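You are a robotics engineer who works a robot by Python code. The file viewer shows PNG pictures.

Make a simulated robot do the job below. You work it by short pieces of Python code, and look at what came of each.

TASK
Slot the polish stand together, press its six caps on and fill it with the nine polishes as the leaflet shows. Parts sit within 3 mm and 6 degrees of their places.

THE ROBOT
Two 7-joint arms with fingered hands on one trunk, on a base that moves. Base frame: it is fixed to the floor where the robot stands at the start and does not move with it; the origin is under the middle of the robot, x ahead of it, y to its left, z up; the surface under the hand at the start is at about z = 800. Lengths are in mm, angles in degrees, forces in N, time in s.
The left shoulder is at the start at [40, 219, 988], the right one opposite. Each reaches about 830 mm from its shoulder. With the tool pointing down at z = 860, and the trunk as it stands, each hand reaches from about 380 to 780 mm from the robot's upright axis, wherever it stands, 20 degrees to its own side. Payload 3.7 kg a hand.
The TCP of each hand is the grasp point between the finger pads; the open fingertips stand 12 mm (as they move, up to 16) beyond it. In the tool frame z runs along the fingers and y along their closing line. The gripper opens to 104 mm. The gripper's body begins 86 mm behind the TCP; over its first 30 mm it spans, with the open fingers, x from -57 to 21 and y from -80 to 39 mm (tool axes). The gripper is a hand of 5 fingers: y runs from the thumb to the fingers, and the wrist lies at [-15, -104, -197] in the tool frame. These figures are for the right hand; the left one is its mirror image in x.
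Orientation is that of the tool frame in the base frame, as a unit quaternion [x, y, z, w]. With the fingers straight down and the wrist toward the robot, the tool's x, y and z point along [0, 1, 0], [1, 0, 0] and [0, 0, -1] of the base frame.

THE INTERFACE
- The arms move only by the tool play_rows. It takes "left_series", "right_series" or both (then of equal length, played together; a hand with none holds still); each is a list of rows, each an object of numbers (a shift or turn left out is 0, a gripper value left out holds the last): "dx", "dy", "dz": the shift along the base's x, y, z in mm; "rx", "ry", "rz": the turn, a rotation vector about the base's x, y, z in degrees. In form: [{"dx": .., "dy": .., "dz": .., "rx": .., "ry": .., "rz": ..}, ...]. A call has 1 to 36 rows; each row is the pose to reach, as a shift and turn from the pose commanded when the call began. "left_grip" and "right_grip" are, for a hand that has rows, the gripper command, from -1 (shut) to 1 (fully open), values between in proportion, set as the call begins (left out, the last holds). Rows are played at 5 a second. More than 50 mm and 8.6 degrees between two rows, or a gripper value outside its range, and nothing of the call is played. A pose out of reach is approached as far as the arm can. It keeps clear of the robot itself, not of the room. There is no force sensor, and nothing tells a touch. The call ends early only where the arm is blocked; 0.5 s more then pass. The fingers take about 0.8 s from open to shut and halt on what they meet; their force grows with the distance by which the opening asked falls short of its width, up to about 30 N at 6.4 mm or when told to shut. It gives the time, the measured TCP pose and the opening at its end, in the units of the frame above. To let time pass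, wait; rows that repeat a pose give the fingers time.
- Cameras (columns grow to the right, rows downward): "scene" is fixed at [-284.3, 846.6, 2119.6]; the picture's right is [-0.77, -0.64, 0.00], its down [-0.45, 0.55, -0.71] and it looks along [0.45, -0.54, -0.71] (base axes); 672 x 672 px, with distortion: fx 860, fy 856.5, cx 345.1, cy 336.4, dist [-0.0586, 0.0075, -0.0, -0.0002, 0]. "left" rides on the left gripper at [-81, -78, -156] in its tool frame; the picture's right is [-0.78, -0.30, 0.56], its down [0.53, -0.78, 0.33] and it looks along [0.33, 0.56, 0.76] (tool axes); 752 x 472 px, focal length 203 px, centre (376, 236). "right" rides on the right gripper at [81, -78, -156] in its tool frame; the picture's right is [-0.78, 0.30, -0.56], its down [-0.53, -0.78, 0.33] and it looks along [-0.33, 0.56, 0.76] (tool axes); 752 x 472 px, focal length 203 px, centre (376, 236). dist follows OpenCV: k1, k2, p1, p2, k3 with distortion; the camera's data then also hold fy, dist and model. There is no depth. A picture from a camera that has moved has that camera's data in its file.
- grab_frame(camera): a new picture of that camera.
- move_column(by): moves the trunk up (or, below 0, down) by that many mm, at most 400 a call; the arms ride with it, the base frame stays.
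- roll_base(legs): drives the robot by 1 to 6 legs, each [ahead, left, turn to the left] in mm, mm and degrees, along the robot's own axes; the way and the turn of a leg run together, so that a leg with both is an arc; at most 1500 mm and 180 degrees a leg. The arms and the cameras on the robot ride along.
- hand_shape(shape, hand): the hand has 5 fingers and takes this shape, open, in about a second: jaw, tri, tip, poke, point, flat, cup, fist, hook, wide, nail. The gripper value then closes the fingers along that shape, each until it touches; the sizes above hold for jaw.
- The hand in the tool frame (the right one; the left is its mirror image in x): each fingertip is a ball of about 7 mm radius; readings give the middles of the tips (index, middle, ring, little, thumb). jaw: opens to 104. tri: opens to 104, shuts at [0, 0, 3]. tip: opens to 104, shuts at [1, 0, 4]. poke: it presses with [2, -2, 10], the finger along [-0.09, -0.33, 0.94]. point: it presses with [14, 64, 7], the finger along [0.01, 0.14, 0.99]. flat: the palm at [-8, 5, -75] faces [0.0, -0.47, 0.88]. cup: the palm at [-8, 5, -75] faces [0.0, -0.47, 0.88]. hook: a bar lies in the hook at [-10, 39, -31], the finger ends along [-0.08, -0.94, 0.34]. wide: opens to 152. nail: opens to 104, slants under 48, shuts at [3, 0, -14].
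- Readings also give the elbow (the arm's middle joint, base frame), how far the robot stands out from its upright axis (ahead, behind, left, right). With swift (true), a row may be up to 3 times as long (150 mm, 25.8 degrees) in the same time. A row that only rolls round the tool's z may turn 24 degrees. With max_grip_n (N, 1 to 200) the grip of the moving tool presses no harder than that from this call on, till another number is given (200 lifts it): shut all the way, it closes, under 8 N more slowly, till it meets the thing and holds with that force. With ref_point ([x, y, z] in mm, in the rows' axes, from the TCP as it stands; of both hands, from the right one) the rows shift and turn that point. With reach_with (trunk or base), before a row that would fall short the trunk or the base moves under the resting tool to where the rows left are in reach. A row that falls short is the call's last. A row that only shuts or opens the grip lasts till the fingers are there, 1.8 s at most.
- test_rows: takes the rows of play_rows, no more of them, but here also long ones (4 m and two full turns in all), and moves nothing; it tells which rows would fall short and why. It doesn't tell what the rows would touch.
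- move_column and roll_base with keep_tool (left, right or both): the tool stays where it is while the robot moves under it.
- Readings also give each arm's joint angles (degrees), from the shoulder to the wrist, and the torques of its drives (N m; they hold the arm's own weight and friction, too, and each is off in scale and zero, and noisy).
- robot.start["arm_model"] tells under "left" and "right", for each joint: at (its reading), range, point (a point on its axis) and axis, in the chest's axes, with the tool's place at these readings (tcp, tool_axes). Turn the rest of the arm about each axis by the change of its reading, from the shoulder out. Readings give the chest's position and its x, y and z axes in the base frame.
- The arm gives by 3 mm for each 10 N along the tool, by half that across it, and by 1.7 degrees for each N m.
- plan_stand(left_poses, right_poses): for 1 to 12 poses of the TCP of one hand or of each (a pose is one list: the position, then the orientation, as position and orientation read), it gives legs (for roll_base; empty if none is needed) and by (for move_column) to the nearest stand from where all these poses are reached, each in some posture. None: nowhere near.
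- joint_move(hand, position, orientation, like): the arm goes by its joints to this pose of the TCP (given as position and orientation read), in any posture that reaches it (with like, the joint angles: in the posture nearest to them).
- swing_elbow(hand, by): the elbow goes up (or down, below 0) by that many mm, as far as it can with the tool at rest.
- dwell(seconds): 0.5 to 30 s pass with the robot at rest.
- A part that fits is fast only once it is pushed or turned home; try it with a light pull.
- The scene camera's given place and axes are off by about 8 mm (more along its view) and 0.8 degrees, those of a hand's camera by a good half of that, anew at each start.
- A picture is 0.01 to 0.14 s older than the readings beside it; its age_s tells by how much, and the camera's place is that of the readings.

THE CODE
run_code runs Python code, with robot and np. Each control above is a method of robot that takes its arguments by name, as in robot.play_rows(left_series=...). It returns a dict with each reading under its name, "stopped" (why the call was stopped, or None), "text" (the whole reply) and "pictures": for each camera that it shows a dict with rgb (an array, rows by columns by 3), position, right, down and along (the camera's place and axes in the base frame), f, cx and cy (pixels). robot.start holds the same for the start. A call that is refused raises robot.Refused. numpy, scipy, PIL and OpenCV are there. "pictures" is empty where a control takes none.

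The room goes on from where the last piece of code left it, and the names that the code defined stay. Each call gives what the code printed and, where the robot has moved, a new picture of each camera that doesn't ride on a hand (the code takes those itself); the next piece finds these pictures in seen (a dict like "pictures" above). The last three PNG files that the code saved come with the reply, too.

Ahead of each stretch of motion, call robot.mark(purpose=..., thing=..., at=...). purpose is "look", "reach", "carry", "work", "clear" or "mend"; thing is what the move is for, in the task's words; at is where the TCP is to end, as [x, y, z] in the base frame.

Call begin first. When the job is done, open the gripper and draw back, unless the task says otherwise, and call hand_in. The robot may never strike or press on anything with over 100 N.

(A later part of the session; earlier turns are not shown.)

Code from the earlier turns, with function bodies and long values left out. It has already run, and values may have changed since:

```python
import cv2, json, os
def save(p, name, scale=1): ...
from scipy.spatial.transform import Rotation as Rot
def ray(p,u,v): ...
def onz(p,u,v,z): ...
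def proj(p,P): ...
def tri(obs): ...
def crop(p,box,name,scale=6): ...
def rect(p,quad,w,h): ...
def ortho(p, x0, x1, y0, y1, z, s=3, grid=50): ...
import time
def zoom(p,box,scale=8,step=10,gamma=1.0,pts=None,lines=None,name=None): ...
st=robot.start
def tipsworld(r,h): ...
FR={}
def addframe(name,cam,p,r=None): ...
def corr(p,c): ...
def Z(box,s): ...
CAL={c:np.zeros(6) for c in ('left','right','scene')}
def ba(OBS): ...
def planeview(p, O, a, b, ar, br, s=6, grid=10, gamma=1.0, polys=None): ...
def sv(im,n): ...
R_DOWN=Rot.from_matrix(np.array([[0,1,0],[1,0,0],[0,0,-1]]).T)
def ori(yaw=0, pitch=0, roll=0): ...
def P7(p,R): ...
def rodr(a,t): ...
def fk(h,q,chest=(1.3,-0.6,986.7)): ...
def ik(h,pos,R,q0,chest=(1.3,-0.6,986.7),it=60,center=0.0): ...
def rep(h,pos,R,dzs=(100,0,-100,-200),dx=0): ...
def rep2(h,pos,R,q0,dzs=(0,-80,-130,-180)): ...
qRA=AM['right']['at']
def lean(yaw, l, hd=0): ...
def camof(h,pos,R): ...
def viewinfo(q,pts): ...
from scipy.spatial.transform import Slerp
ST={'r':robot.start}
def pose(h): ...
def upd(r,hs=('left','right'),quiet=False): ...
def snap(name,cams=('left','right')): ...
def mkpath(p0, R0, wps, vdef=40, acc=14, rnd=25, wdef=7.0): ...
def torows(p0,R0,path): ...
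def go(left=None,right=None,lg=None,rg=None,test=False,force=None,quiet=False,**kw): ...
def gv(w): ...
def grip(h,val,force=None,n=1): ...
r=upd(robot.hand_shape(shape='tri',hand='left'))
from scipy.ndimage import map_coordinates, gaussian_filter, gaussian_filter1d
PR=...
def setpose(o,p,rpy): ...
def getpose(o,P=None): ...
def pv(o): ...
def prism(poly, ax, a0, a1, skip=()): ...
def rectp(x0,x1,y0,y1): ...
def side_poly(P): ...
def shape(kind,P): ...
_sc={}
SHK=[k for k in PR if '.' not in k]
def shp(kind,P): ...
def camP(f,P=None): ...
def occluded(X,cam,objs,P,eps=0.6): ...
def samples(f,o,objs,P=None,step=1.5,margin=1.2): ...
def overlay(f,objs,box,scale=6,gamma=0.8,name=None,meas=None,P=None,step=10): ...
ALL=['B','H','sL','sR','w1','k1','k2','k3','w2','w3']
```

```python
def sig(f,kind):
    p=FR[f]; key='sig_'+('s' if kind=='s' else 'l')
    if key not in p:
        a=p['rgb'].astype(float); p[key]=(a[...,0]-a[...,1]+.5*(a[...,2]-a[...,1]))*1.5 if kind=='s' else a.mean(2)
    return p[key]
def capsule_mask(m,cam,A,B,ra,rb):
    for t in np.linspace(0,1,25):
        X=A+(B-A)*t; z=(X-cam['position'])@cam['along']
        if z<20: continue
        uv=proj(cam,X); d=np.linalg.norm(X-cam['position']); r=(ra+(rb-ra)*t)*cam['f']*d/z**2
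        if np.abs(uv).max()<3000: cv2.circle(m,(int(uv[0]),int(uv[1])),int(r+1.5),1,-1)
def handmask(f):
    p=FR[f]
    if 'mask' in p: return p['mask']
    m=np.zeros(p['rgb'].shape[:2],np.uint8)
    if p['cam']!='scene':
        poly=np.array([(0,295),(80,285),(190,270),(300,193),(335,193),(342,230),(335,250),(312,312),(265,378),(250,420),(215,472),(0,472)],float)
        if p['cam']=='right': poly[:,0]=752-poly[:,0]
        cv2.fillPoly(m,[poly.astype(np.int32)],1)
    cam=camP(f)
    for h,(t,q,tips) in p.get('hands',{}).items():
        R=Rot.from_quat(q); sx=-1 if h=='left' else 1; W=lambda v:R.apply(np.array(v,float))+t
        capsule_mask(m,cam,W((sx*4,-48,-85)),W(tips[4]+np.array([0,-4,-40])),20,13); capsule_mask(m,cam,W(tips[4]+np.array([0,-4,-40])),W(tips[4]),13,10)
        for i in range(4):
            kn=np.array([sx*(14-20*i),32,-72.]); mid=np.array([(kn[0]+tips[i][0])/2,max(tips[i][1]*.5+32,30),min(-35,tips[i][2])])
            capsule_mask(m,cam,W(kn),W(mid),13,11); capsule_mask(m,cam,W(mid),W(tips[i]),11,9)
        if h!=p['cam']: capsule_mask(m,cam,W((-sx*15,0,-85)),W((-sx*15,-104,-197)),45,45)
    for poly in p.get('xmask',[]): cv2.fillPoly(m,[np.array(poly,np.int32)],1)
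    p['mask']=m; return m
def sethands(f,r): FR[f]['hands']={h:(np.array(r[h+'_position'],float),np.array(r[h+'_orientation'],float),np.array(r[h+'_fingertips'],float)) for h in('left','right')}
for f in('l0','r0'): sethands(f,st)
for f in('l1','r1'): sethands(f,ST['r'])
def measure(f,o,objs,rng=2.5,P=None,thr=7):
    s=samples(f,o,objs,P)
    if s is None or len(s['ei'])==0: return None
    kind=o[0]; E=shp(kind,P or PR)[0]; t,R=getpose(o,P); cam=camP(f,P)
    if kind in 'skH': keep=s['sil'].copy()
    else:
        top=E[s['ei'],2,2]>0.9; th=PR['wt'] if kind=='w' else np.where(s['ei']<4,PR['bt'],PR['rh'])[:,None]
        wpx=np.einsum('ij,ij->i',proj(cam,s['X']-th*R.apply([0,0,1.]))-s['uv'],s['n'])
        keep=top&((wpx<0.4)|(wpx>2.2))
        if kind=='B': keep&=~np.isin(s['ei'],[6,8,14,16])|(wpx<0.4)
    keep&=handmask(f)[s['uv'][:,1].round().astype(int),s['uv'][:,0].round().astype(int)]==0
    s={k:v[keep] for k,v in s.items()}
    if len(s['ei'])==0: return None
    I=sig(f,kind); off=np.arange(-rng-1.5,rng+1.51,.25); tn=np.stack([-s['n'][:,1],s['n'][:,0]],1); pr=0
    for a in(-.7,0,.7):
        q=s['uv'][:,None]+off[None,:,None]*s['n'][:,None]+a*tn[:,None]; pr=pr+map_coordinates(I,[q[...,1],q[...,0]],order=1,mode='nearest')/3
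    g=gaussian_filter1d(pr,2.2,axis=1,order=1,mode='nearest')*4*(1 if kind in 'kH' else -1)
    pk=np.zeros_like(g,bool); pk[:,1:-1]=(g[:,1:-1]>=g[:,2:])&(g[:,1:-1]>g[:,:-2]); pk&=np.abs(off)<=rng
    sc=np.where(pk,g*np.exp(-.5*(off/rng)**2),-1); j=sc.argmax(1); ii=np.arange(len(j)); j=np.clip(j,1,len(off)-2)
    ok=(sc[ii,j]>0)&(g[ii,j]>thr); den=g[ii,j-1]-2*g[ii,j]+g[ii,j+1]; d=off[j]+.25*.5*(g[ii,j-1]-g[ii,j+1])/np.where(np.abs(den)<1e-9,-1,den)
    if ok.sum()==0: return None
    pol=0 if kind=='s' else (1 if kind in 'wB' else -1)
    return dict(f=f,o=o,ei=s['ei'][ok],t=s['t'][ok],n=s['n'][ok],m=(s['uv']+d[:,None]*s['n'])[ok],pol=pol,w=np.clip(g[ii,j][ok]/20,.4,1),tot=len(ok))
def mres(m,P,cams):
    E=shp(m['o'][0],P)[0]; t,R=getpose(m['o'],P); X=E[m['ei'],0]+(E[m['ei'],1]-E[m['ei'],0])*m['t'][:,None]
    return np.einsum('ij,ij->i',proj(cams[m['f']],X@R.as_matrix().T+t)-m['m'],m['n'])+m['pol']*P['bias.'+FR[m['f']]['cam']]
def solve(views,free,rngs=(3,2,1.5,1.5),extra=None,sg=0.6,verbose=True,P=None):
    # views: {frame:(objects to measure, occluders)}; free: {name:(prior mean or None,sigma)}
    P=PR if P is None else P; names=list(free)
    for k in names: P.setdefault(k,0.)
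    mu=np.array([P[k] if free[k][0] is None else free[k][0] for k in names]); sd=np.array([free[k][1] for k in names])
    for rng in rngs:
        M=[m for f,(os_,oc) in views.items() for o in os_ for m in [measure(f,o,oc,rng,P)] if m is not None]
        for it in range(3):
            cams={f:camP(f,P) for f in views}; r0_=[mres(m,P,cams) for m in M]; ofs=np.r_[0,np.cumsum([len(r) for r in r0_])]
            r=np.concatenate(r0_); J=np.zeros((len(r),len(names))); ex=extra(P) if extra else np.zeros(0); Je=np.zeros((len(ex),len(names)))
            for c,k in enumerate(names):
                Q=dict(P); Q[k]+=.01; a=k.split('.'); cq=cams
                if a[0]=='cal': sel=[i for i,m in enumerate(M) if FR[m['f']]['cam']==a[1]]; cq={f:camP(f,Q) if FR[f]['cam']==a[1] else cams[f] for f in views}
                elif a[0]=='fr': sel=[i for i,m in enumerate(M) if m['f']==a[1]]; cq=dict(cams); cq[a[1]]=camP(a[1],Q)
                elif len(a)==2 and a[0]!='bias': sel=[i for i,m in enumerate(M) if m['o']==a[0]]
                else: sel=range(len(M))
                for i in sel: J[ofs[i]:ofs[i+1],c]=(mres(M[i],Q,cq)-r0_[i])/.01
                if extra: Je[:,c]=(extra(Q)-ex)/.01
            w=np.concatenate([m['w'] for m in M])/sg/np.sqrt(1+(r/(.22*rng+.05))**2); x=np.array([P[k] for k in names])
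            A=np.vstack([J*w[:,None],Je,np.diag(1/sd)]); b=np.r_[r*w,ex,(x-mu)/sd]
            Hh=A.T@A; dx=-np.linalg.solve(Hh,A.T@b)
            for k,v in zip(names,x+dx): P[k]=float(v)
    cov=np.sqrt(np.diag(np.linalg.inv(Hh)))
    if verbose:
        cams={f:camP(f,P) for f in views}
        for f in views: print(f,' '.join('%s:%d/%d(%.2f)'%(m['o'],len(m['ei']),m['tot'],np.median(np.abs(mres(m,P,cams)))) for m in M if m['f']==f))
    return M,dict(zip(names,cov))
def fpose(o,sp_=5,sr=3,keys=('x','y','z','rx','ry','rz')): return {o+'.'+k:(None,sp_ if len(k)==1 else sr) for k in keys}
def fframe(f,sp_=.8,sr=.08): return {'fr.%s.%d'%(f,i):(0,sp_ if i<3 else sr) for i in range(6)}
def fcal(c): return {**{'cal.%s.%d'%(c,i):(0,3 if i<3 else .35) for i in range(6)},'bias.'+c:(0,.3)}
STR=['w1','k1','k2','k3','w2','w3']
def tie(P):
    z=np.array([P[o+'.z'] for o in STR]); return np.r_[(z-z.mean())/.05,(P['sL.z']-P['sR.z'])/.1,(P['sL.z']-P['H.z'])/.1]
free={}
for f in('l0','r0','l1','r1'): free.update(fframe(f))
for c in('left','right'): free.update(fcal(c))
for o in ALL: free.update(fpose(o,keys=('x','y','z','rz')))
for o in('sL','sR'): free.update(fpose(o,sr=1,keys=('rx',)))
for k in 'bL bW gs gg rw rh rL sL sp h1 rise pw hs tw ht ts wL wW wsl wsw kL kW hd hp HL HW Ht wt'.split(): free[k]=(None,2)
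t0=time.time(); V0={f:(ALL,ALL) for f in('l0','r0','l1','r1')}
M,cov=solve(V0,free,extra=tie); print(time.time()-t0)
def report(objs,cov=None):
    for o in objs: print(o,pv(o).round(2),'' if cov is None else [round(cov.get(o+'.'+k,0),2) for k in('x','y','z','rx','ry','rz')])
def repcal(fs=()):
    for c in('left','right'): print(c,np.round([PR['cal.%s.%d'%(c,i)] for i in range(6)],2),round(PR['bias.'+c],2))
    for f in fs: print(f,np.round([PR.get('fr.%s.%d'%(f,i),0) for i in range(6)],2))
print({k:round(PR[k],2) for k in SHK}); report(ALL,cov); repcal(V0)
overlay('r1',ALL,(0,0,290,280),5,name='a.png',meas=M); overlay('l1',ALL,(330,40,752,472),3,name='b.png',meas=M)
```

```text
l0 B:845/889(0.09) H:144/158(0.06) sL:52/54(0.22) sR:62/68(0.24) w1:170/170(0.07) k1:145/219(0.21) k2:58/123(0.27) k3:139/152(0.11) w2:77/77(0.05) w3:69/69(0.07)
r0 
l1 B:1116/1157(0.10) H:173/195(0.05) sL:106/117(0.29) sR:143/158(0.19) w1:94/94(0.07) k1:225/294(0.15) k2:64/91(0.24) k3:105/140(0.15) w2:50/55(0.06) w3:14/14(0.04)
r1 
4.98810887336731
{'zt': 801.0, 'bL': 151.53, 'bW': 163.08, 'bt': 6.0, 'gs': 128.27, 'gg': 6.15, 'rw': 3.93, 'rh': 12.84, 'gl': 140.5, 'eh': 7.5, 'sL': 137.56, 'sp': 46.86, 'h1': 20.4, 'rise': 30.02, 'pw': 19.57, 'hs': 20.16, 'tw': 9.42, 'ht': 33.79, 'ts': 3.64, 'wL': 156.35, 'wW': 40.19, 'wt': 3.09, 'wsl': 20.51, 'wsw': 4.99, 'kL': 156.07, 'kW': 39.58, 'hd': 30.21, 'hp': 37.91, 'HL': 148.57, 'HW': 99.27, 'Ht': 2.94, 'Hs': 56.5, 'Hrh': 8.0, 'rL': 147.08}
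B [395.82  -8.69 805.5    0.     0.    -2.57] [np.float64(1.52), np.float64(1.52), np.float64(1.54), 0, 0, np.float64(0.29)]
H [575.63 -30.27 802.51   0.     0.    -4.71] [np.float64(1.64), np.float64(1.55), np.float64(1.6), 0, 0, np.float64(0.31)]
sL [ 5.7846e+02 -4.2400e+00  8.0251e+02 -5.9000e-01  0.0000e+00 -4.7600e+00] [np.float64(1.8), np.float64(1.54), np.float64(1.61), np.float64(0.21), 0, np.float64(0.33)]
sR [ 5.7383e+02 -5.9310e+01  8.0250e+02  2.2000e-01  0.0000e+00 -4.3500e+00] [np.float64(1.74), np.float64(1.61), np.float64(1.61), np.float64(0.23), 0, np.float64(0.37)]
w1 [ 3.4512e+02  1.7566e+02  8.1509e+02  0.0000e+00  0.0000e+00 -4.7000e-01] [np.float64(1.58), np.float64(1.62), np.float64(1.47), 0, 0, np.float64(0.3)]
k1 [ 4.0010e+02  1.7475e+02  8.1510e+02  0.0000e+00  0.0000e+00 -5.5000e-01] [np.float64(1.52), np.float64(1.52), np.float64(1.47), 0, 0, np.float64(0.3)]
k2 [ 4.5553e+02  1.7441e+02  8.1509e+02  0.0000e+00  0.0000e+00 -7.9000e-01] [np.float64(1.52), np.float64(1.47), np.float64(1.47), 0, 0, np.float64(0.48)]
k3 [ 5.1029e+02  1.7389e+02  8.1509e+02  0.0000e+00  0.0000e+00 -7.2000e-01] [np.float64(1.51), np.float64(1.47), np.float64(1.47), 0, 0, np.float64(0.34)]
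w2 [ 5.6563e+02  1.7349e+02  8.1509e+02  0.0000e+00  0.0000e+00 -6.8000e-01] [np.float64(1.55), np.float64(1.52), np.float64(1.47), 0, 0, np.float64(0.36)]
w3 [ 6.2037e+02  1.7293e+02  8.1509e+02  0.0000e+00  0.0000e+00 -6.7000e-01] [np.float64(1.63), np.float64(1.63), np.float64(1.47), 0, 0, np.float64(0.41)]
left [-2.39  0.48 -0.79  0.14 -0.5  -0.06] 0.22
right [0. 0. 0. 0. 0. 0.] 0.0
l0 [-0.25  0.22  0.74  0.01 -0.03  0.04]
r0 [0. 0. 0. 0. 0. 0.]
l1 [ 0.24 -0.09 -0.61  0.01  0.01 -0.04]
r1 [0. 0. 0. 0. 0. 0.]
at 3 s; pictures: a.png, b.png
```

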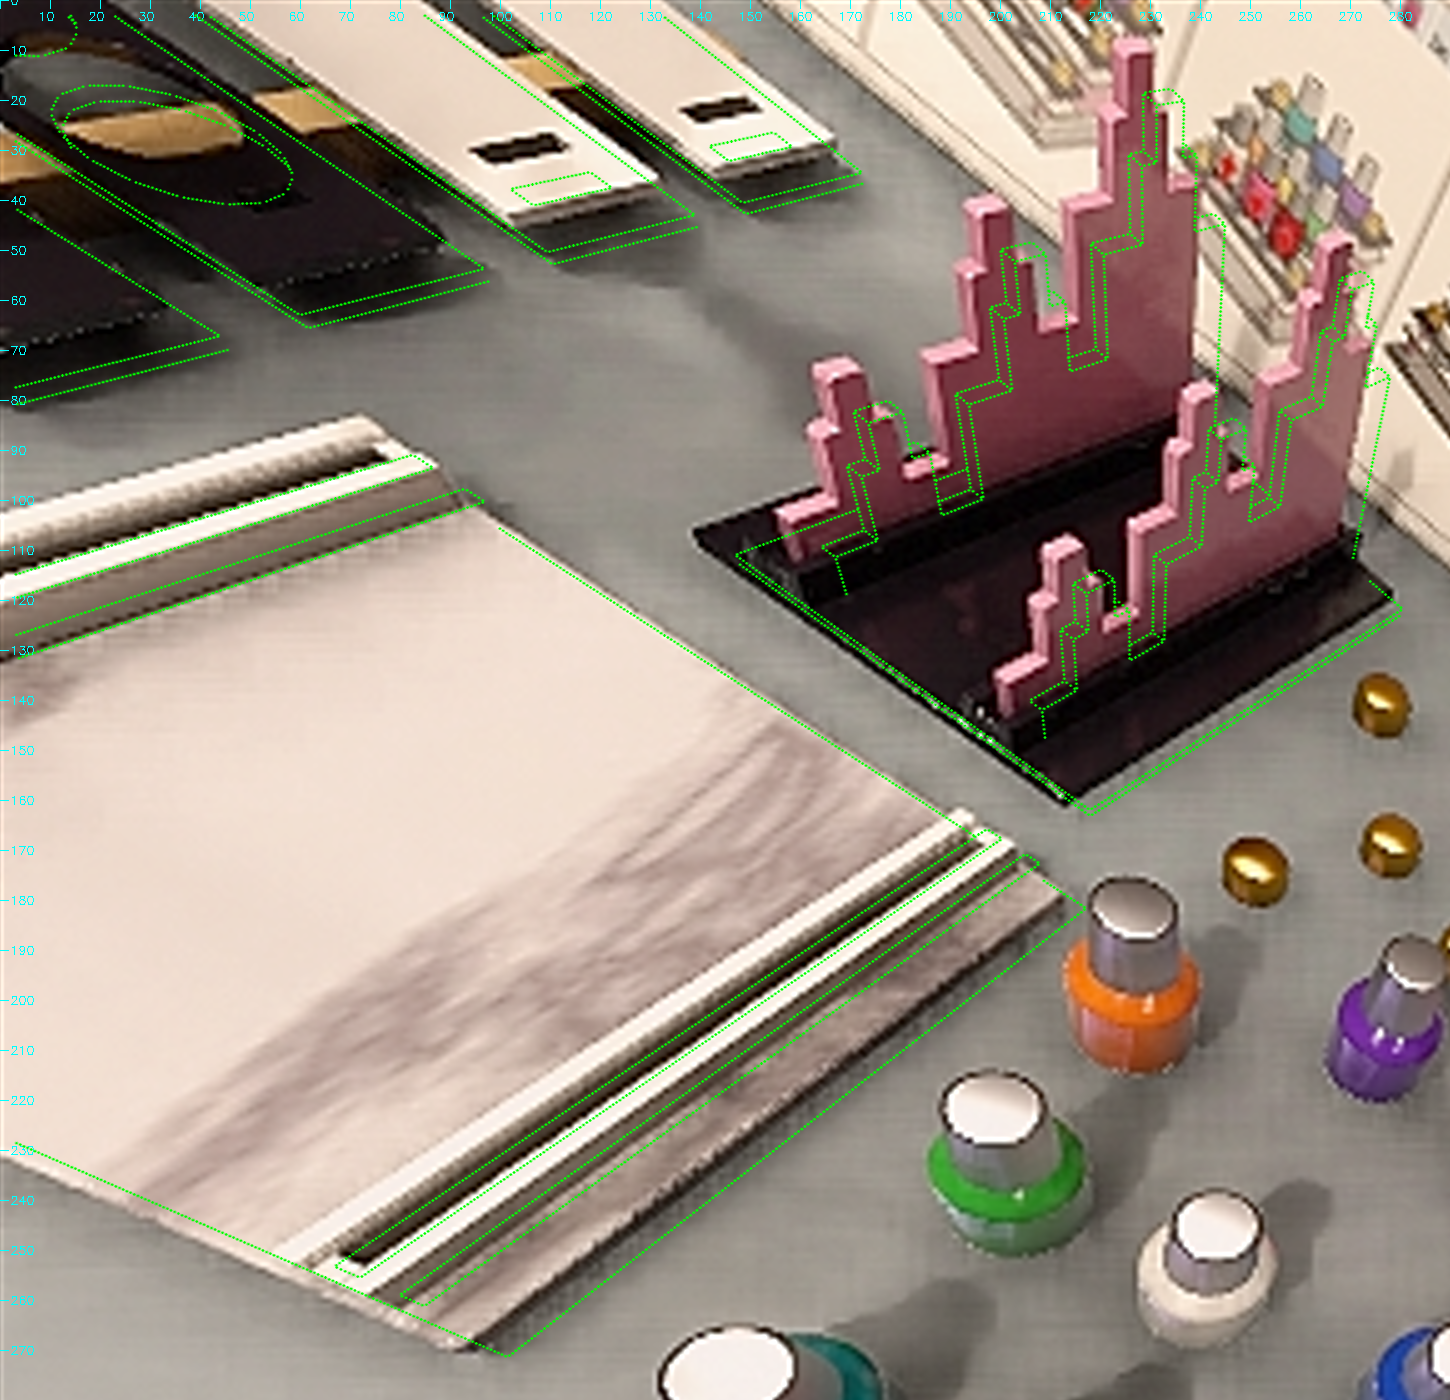

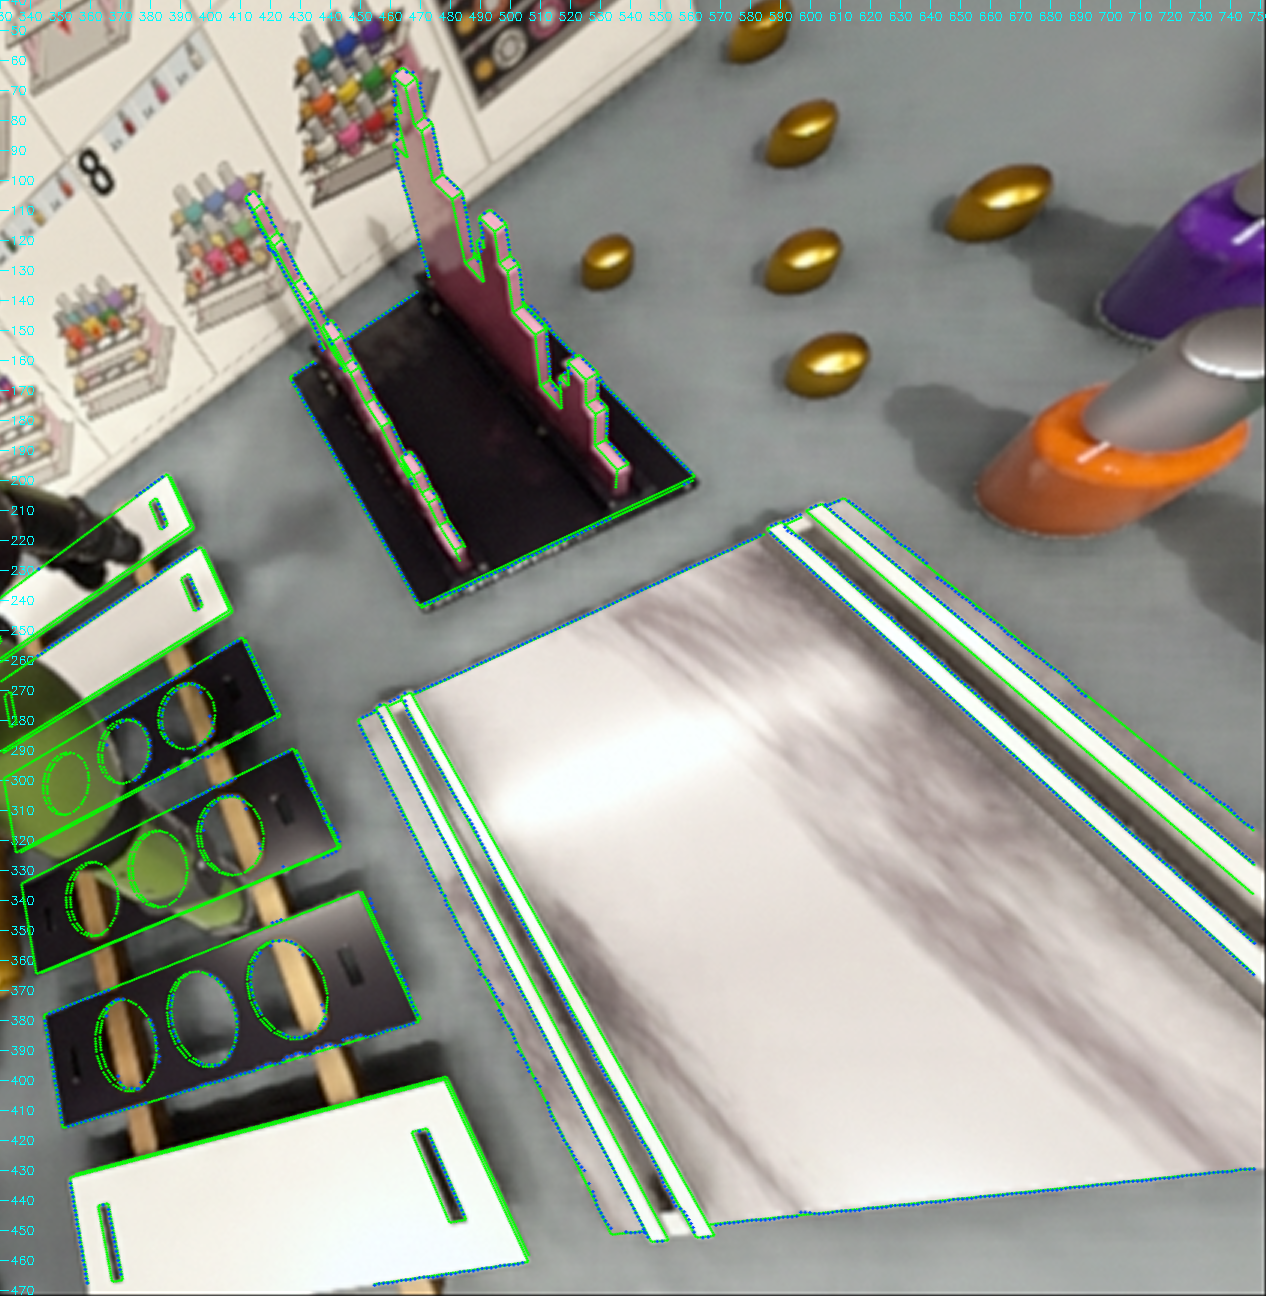

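```python
def capsules(h,t,q,tips,body=True):
    R=Rot.from_quat(q); sx=-1 if h=='left' else 1; W=lambda v:R.apply(np.array(v,float))+t; out=[]
    m=tips[4]*.55+np.array([sx*4,-48,-85])*.45+np.array([0,-5,0])
    out+=[(W((sx*4,-48,-85)),W(m),20,14),(W(m),W(tips[4]),14,10)]
    for i in range(4):
        kn=np.array([sx*(14-20*i),32,-72.]); mid=np.array([(kn[0]+tips[i][0])/2,max(tips[i][1]*.5+32,30),min(-35,tips[i][2])])
        out+=[(W(kn),W(mid),13,11),(W(mid),W(tips[i]),11,9)]
    if body: out+=[(W((-sx*15,0,-85)),W((-sx*15,-104,-197)),45,45)]
    return out
def handmask(f):
    p=FR[f]
    if 'mask' in p: return p['mask']
    H,W=p['rgb'].shape[:2]; m=np.zeros((H,W),np.uint8)
    if p['cam']!='scene':
        poly=np.array([(0,295),(80,285),(190,270),(300,193),(335,193),(342,230),(335,250),(312,312),(265,378),(250,420),(215,472),(0,472)],float)
        if p['cam']=='right': poly[:,0]=752-poly[:,0]
        cv2.fillPoly(m,[poly.astype(np.int32)],1)
    cam=camP(f); U,V=np.meshgrid(np.arange(0,W,2)+.5,np.arange(0,H,2)+.5)
    D=cam['along']+((U-cam['cx'])/cam['f'])[...,None]*cam['right']+((V-cam['cy'])/cam['f'])[...,None]*cam['down']; D/=np.linalg.norm(D,axis=-1,keepdims=True)
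    mm=np.zeros(U.shape,bool)
    for h,(t,q,tips) in p.get('hands',{}).items():
        for A,B,ra,rb in capsules(h,t,q,tips,h!=p['cam']):
            for s in np.linspace(0,1,9):
                X=A+(B-A)*s-cam['position']; a=D@X; mm|=(a>0)&(X@X-a*a<(ra+(rb-ra)*s)**2)
    m|=cv2.resize(mm.astype(np.uint8),(W,H),interpolation=cv2.INTER_NEAREST)
    for poly in p.get('xmask',[]): cv2.fillPoly(m,[np.array(poly,np.int32)],1)
    p['mask']=m; return m
for f in FR: FR[f].pop('mask',None)
for i in range(6): PR['cal.right.%d'%i]=float(CAL['right'][i]); PR['cal.left.%d'%i]=float(CAL['left'][i])
for f in V0:
    for i in range(6): PR['fr.%s.%d'%(f,i)]=0.
setpose('B',(396.4,-9.1,806.5),(0,0,-2.3)); setpose('sL',(578.3,-1.7,803),(0,0,-4.3)); setpose('sR',(573.8,-57.9,803),(0,0,-4.3)); setpose('H',(576,-29.8,803),(0,0,-4.3))
for o,x,y in(('w1',344.8,175.1),('k1',400,175),('k2',455.2,174.7),('k3',510.2,174.2),('w2',565.3,173.8),('w3',620.5,173.5)): setpose(o,(x,y,815.4),(0,0,-0.4))
PR.update(rh=11,sp=46,pw=18.5,h1=21,ts=4.,HL=150.5,rL=148)
np.set_printoptions(suppress=True,linewidth=160)
def report(objs,cov=None):
    for o in objs: print(o,pv(o).round(2),'' if cov is None else [round(float(cov.get(o+'.'+k,0)),2) for k in('x','y','z','rx','ry','rz')])
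M,cov=solve(V0,free,extra=tie,rngs=(3,2.5,2,1.5,1.5))
print({k:round(PR[k],2) for k in SHK}); report(ALL,cov); repcal(V0)
overlay('r1',ALL,(0,0,290,280),5,name='a.png',meas=M); overlay('l1',ALL,(330,40,752,472),3,name='b.png',meas=M)
im=FR['r1']['rgb'].copy(); im[handmask('r1')>0,2]=255; sv(im,'c.png')
```

```text
l0 B:843/885(0.09) H:154/161(0.08) sL:55/57(0.22) sR:62/68(0.30) w1:173/173(0.08) k1:153/226(0.22) k2:59/126(0.29) k3:136/151(0.10) w2:78/78(0.07) w3:69/69(0.07)
r0 B:708/729(0.10) H:106/106(0.07) sL:78/82(0.11) sR:56/59(0.18) k1:57/83(0.22) k2:173/209(0.14) k3:248/313(0.10) w2:123/132(0.09) w3:107/114(0.04)
l1 B:1116/1162(0.10) H:192/197(0.07) sL:107/118(0.26) sR:143/161(0.23) w1:94/94(0.07) k1:236/312(0.13) k2:65/91(0.18) k3:103/144(0.12) w2:50/57(0.16) w3:17/17(0.03)
r1 B:703/706(0.08) H:138/138(0.06) sL:160/166(0.08) sR:128/135(0.10) k2:13/43(0.68) k3:112/168(0.12) w2:47/75(0.08) w3:33/56(0.08)
{'zt': 801.0, 'bL': 151.56, 'bW': 163.04, 'bt': 6.0, 'gs': 128.17, 'gg': 6.26, 'rw': 3.89, 'rh': 13.2, 'gl': 140.5, 'eh': 7.5, 'sL': 137.08, 'sp': 46.25, 'h1': 23.59, 'rise': 29.48, 'pw': 19.46, 'hs': 19.73, 'tw': 9.51, 'ht': 33.56, 'ts': 3.71, 'wL': 156.12, 'wW': 40.14, 'wt': 3.32, 'wsl': 20.76, 'wsw': 5.07, 'kL': 155.88, 'kW': 39.83, 'hd': 30.33, 'hp': 37.98, 'HL': 151.51, 'HW': 99.43, 'Ht': 5.97, 'Hs': 56.5, 'Hrh': 8.0, 'rL': 146.89}
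B [395.93  -8.48 806.69   0.     0.    -2.62] [1.3, 1.3, 1.34, 0.0, 0.0, 0.21]
H [574.53 -30.08 803.89   0.     0.    -4.69] [1.36, 1.37, 1.35, 0.0, 0.0, 0.22]
sL [576.17  -3.3  803.89  -0.42   0.    -4.67] [1.34, 1.37, 1.35, 0.15, 0.0, 0.23]
sR [571.92 -58.44 803.86  -0.12   0.    -4.61] [1.37, 1.38, 1.35, 0.13, 0.0, 0.22]
w1 [345.27 175.95 815.82   0.     0.    -0.52] [1.43, 1.42, 1.33, 0.0, 0.0, 0.22]
k1 [400.37 175.12 815.82   0.     0.    -0.56] [1.4, 1.37, 1.33, 0.0, 0.0, 0.22]
k2 [455.57 174.64 815.82   0.     0.    -0.63] [1.39, 1.36, 1.33, 0.0, 0.0, 0.28]
k3 [510.55 174.09 815.81   0.     0.    -0.63] [1.4, 1.38, 1.33, 0.0, 0.0, 0.23]
w2 [565.68 173.71 815.82   0.     0.    -0.56] [1.44, 1.42, 1.33, 0.0, 0.0, 0.24]
w3 [620.62 173.17 815.82   0.     0.    -0.51] [1.49, 1.5, 1.33, 0.0, 0.0, 0.26]
left [-3.87  0.62 -1.37  0.21 -0.39 -0.13] 0.25
right [-0.44  1.75  5.35 -0.14  0.23 -0.05] 0.11
l0 [-0.25  0.48  0.79 -0.   -0.03  0.05]
r0 [-0.3  -0.12 -0.45 -0.03  0.03 -0.06]
l1 [ 0.24 -0.27 -0.58  0.01  0.   -0.04]
r1 [ 0.4  -0.05  0.1   0.02 -0.03  0.06]
at 3 s; pictures: a.png, b.png, c.png
```

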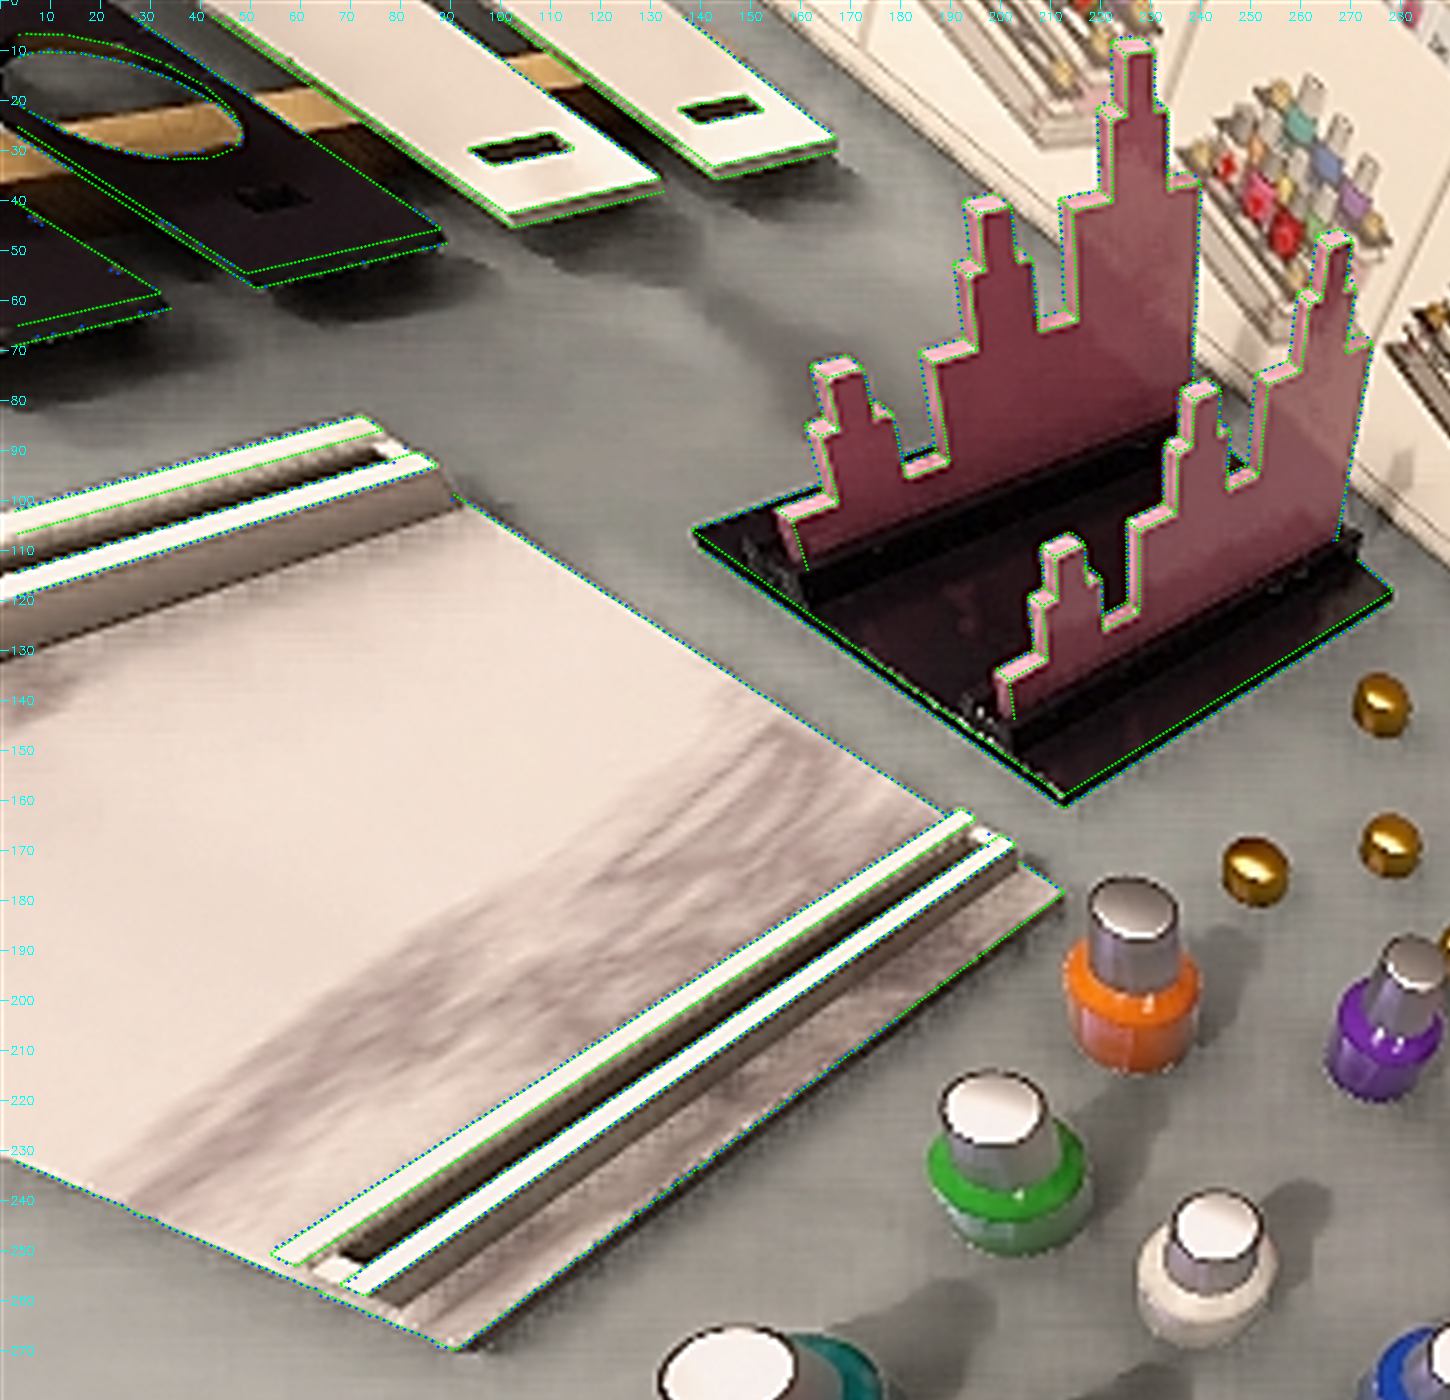

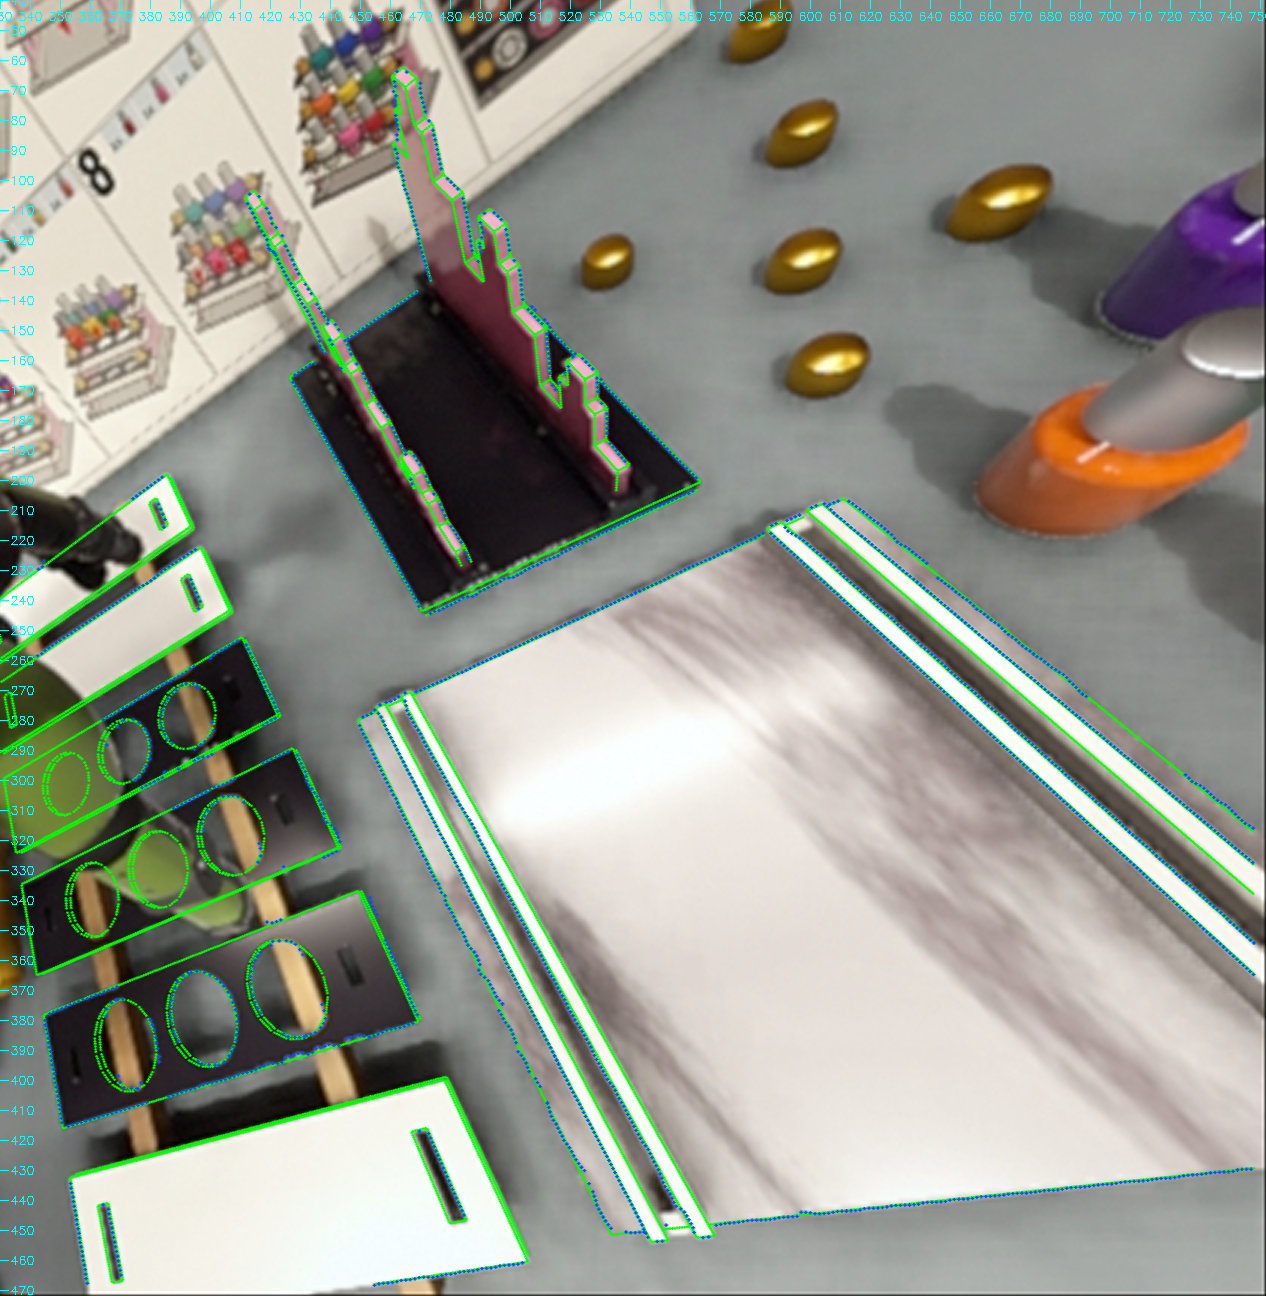

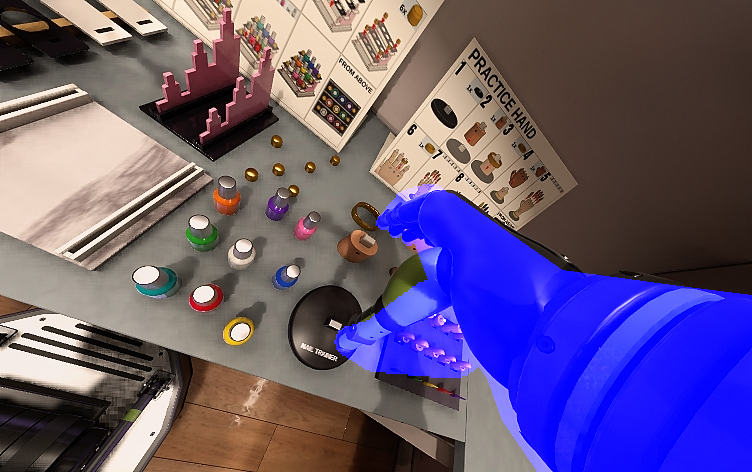

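```python
def capsules(h,t,q,tips,body=True):
    R=Rot.from_quat(q); sx=-1 if h=='left' else 1; W=lambda v:R.apply(np.array(v,float))+t; out=[]
    b=np.array([sx*6,-26,-80.]); m=tips[4]*.55+b*.45+np.array([0,-5,0])
    out+=[(W(b),W(m),21,13),(W(m),W(tips[4]),13,10)]
    for i in range(4):
        kn=np.array([sx*(14-20*i),30,-72.])
        if tips[i][2]<-35: mid=np.array([(kn[0]+tips[i][0])/2,18,-30.]); dip=np.array([tips[i][0],-4,-34.]); out+=[(W(kn),W(mid),13,11),(W(mid),W(dip),11,9),(W(dip),W(tips[i]),9,9)]
        else: mid=np.array([(kn[0]+tips[i][0])/2,tips[i][1]*.5+30,min(-32,tips[i][2]-25)]); out+=[(W(kn),W(mid),13,11),(W(mid),W(tips[i]),11,9)]
    if body: out+=[(W((-sx*15,0,-95)),W((-sx*15,-104,-197)),42,42)]
    return out
for f in FR: FR[f].pop('mask',None)
KP=np.array([(326,-70,817),(467,-76,817),(326,62,817),(467,52,817),(442,68,935),(442,-88,935),(332,72,875),(332,-85,875)],float)
res=[]
for x in(380,410,440):
  for y in(-215,-245):
    for z in (900,930):
      for yaw in(0,10,20,28):
        for l in(0,10,20):
          for ro in(-10,0,10,20):
            R=ori(yaw,-l,ro); q=camof('right',(x,y,z),R); uv=proj(q,KP)
            if uv[:,0].min()<8 or uv[:,1].min()<8 or uv[:,0].max()>345: continue
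            sc=np.mean([np.log(np.linalg.norm(proj(q,KP+e)-uv,axis=1)) for e in np.eye(3)])
            res.append((round(float(np.exp(sc)),2),x,y,z,yaw,l,ro,q['position'].round(0).tolist()))
res.sort(reverse=True)
for r in res[:14]:
    q,err,mg,el=ik('right',r[1:4],ori(r[4],-r[5],r[6]),qRA,(1.5,-1,857),center=.3); print(r,round(err,1),round(mg),el.round(0))
```

```text
(1.03, 440, -215, 930, 28, 20, 0, [289.0, -203.0, 1051.0]) 0.0 20 [ 170. -505.  908.]
(1.02, 380, -245, 900, 20, 20, 0, [232.0, -212.0, 1021.0]) 0.0 12 [ 108. -528.  888.]
(1.0, 440, -215, 930, 28, 10, 0, [309.0, -192.0, 1071.0]) 0.0 18 [ 191. -488.  934.]
(1.0, 410, -215, 930, 20, 10, 0, [284.0, -174.0, 1071.0]) 0.0 27 [ 171. -495.  948.]
(0.98, 410, -215, 900, 28, 10, 0, [279.0, -192.0, 1041.0]) 0.0 22 [ 170. -504.  915.]
(0.98, 410, -245, 900, 28, 20, 0, [259.0, -233.0, 1021.0]) 0.0 17 [ 124. -525.  879.]
(0.97, 410, -245, 900, 20, 10, 10, [291.0, -232.0, 1053.0]) 0.0 24 [ 148. -516.  893.]
(0.97, 380, -215, 900, 10, 20, 10, [241.0, -185.0, 1032.0]) 0.0 10 [ 124. -523.  897.]
(0.97, 380, -215, 900, 10, 10, 10, [266.0, -181.0, 1053.0]) 0.0 17 [ 144. -513.  919.]
(0.97, 380, -215, 900, 10, 0, 10, [293.0, -176.0, 1069.0]) 0.0 25 [ 160. -501.  943.]
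(0.96, 440, -245, 930, 20, 0, 10, [348.0, -222.0, 1099.0]) 0.0 20 [ 190. -487.  943.]
(0.96, 410, -215, 900, 28, 20, 0, [259.0, -203.0, 1021.0]) 0.0 18 [ 144. -518.  891.]
(0.96, 380, -215, 900, 20, 20, 0, [232.0, -182.0, 1021.0]) 0.0 10 [ 131. -520.  903.]
(0.95, 440, -215, 900, 28, 0, 10, [346.0, -205.0, 1069.0]) 0.0 17 [ 208. -482.  920.]
at 3 s; pictures: none, as the robot has not moved
```

```python
CMD={'left':(np.array([482.8,105.2,903.3]),R_DOWN),'right':(np.array([391.8,-296.6,973.3]),R_DOWN)}
LOG=[]
def upd(r,hs=('left','right'),quiet=False):
    ST['r']=r
    if r['stopped']: print('STOPPED:',r['stopped'])
    for h in hs:
        p,R=pose(h); LOG.append((h,r['time_s'],CMD[h][0].copy(),p,r[h+'_joint angles'],r[h+'_joint torques']))
        if not quiet: print(h,'t',r['time_s'],'p',p,'-cmd',(p-CMD[h][0]).round(1),np.degrees((R*CMD[h][1].inv()).as_rotvec()).round(2),'w',r[h+'_width'],'q',r[h+'_joint angles'],'tq',r[h+'_joint torques'],'el',r[h+'_elbow'])
    return r
def go(left=None,right=None,lg=None,rg=None,test=False,force=None,quiet=False,hold=0,**kw):
    a={}; ser={}; end={}
    for h,w in(('left',left),('right',right)):
        if w is not None:
            p0,R0=CMD[h]; path=mkpath(p0,R0,w,**kw); ser[h]=torows(p0,R0,path); end[h]=path[-1]
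    n=max(len(s) for s in ser.values())+hold
    for h in ser: a[h+'_series']=ser[h]+[ser[h][-1]]*(n-len(ser[h]))
    if test:
        print(n,'rows:',robot.test_rows(**a)['text']); return
    if lg is not None: a['left_grip']=lg
    if rg is not None: a['right_grip']=rg
    if force is not None: a['max_grip_n']=force
    r=robot.play_rows(**a); CMD.update(end)
    if r['stopped']: print(r['text'])
    return upd(r,tuple(ser),quiet)
def snap(name,cams=('left','right')):
    for c in cams:
        p=robot.grab_frame(camera=c)['pictures'][c]; f=c[0]+name; addframe(f,c,p,ST['r']); sethands(f,ST['r']); FR[f]['cmd']=dict(CMD)
def side_grasp(o,loc=(8,0,44),l=20):
    t,R=getpose(o); yaw=PR[o+'.rz']; return t+R.apply(loc),lean(yaw-90,l,yaw)
gp,gR=side_grasp('sR'); zt=gR.apply([0,0,1.]); print(gp)
WL=[((520,50,955),lean(-50,10,0)),(gp-100*zt,gR),(gp-62*zt,gR,25)]
WR=[((410,-225,915),ori(24,-10))]
go(left=WL,right=WR,test=True)
```

```text
[579.90025226 -58.98970638 847.85903261]
18 rows: every row is in reach
left fingertips at the last pose, as now bent (base frame): [[546.0, -113.0, 901.0], [563.0, -116.0, 906.0], [564.0, -50.0, 965.0], [573.0, -48.0, 972.0], [563.0, 2.0, 905.0]]
right fingertips at the last pose, as now bent (base frame): [[460.0, -195.0, 923.0], [468.0, -210.0, 922.0], [474.0, -226.0, 926.0], [476.0, -242.0, 944.0], [357.0, -248.0, 903.0]]
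at 3 s; pictures: scene
```

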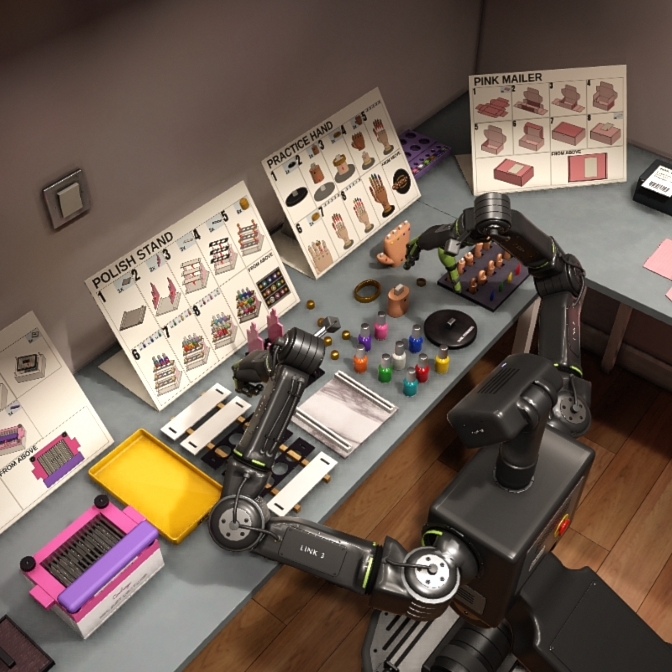

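```python
robot.mark(purpose='reach',thing='right side of the polish stand',at=gp.round(0).tolist())
upd(robot.hand_shape(shape='jaw',hand='left'),('left',))
r=go(left=WL,right=WR,lg=gv(28)); print(r['left_fingertips'])
snap('2')
save(FR['l2'],'a.png',2); save(FR['r2'],'b.png',2)
```

```text
left t 3.9 p [483.1 104.5 902.9] -cmd [ 0.3 -0.7 -0.4] [0.16 0.   0.  ] w 104.2 q [99.2, 25.8, -53.3, 98.9, 66.7, -115.2, 59.5] tq [13.05, 1.13, 5.2, -1.46, -0.94, 0.46, 0.25] el [327.1, 345.7, 917.1]
left t 8.7 p [560.5 -54.9 907. ] -cmd [1.7 2.4 0.9] [ 0.08 -0.06  0.2 ] w 29.1 q [101.6, 5.3, -56.1, 56.6, 92.0, -85.5, -46.1] tq [14.99, 1.48, 4.84, 0.26, -0.03, 0.78, 0.29] el [349.8, 232.7, 931.3]
right t 8.7 p [ 409.7 -224.3  913.9] -cmd [-0.3  0.7 -1.1] [ 0.11 -0.01  0.1 ] w 103.9 q [105.2, 63.7, -56.1, 117.6, -86.6, 88.8, -146.6] tq [8.74, -2.13, 4.84, -2.86, -0.49, -0.9, 0.07] el [186.8, -496.7, 906.5]
[[-6.4, 20.7, 4.2], [11.5, 21.6, 3.7], [26.8, 22.6, -0.2], [42.9, 23.8, -11.3], [0.1, -22.0, 3.1]]
at 9 s; pictures: scene, a.png, b.png
```

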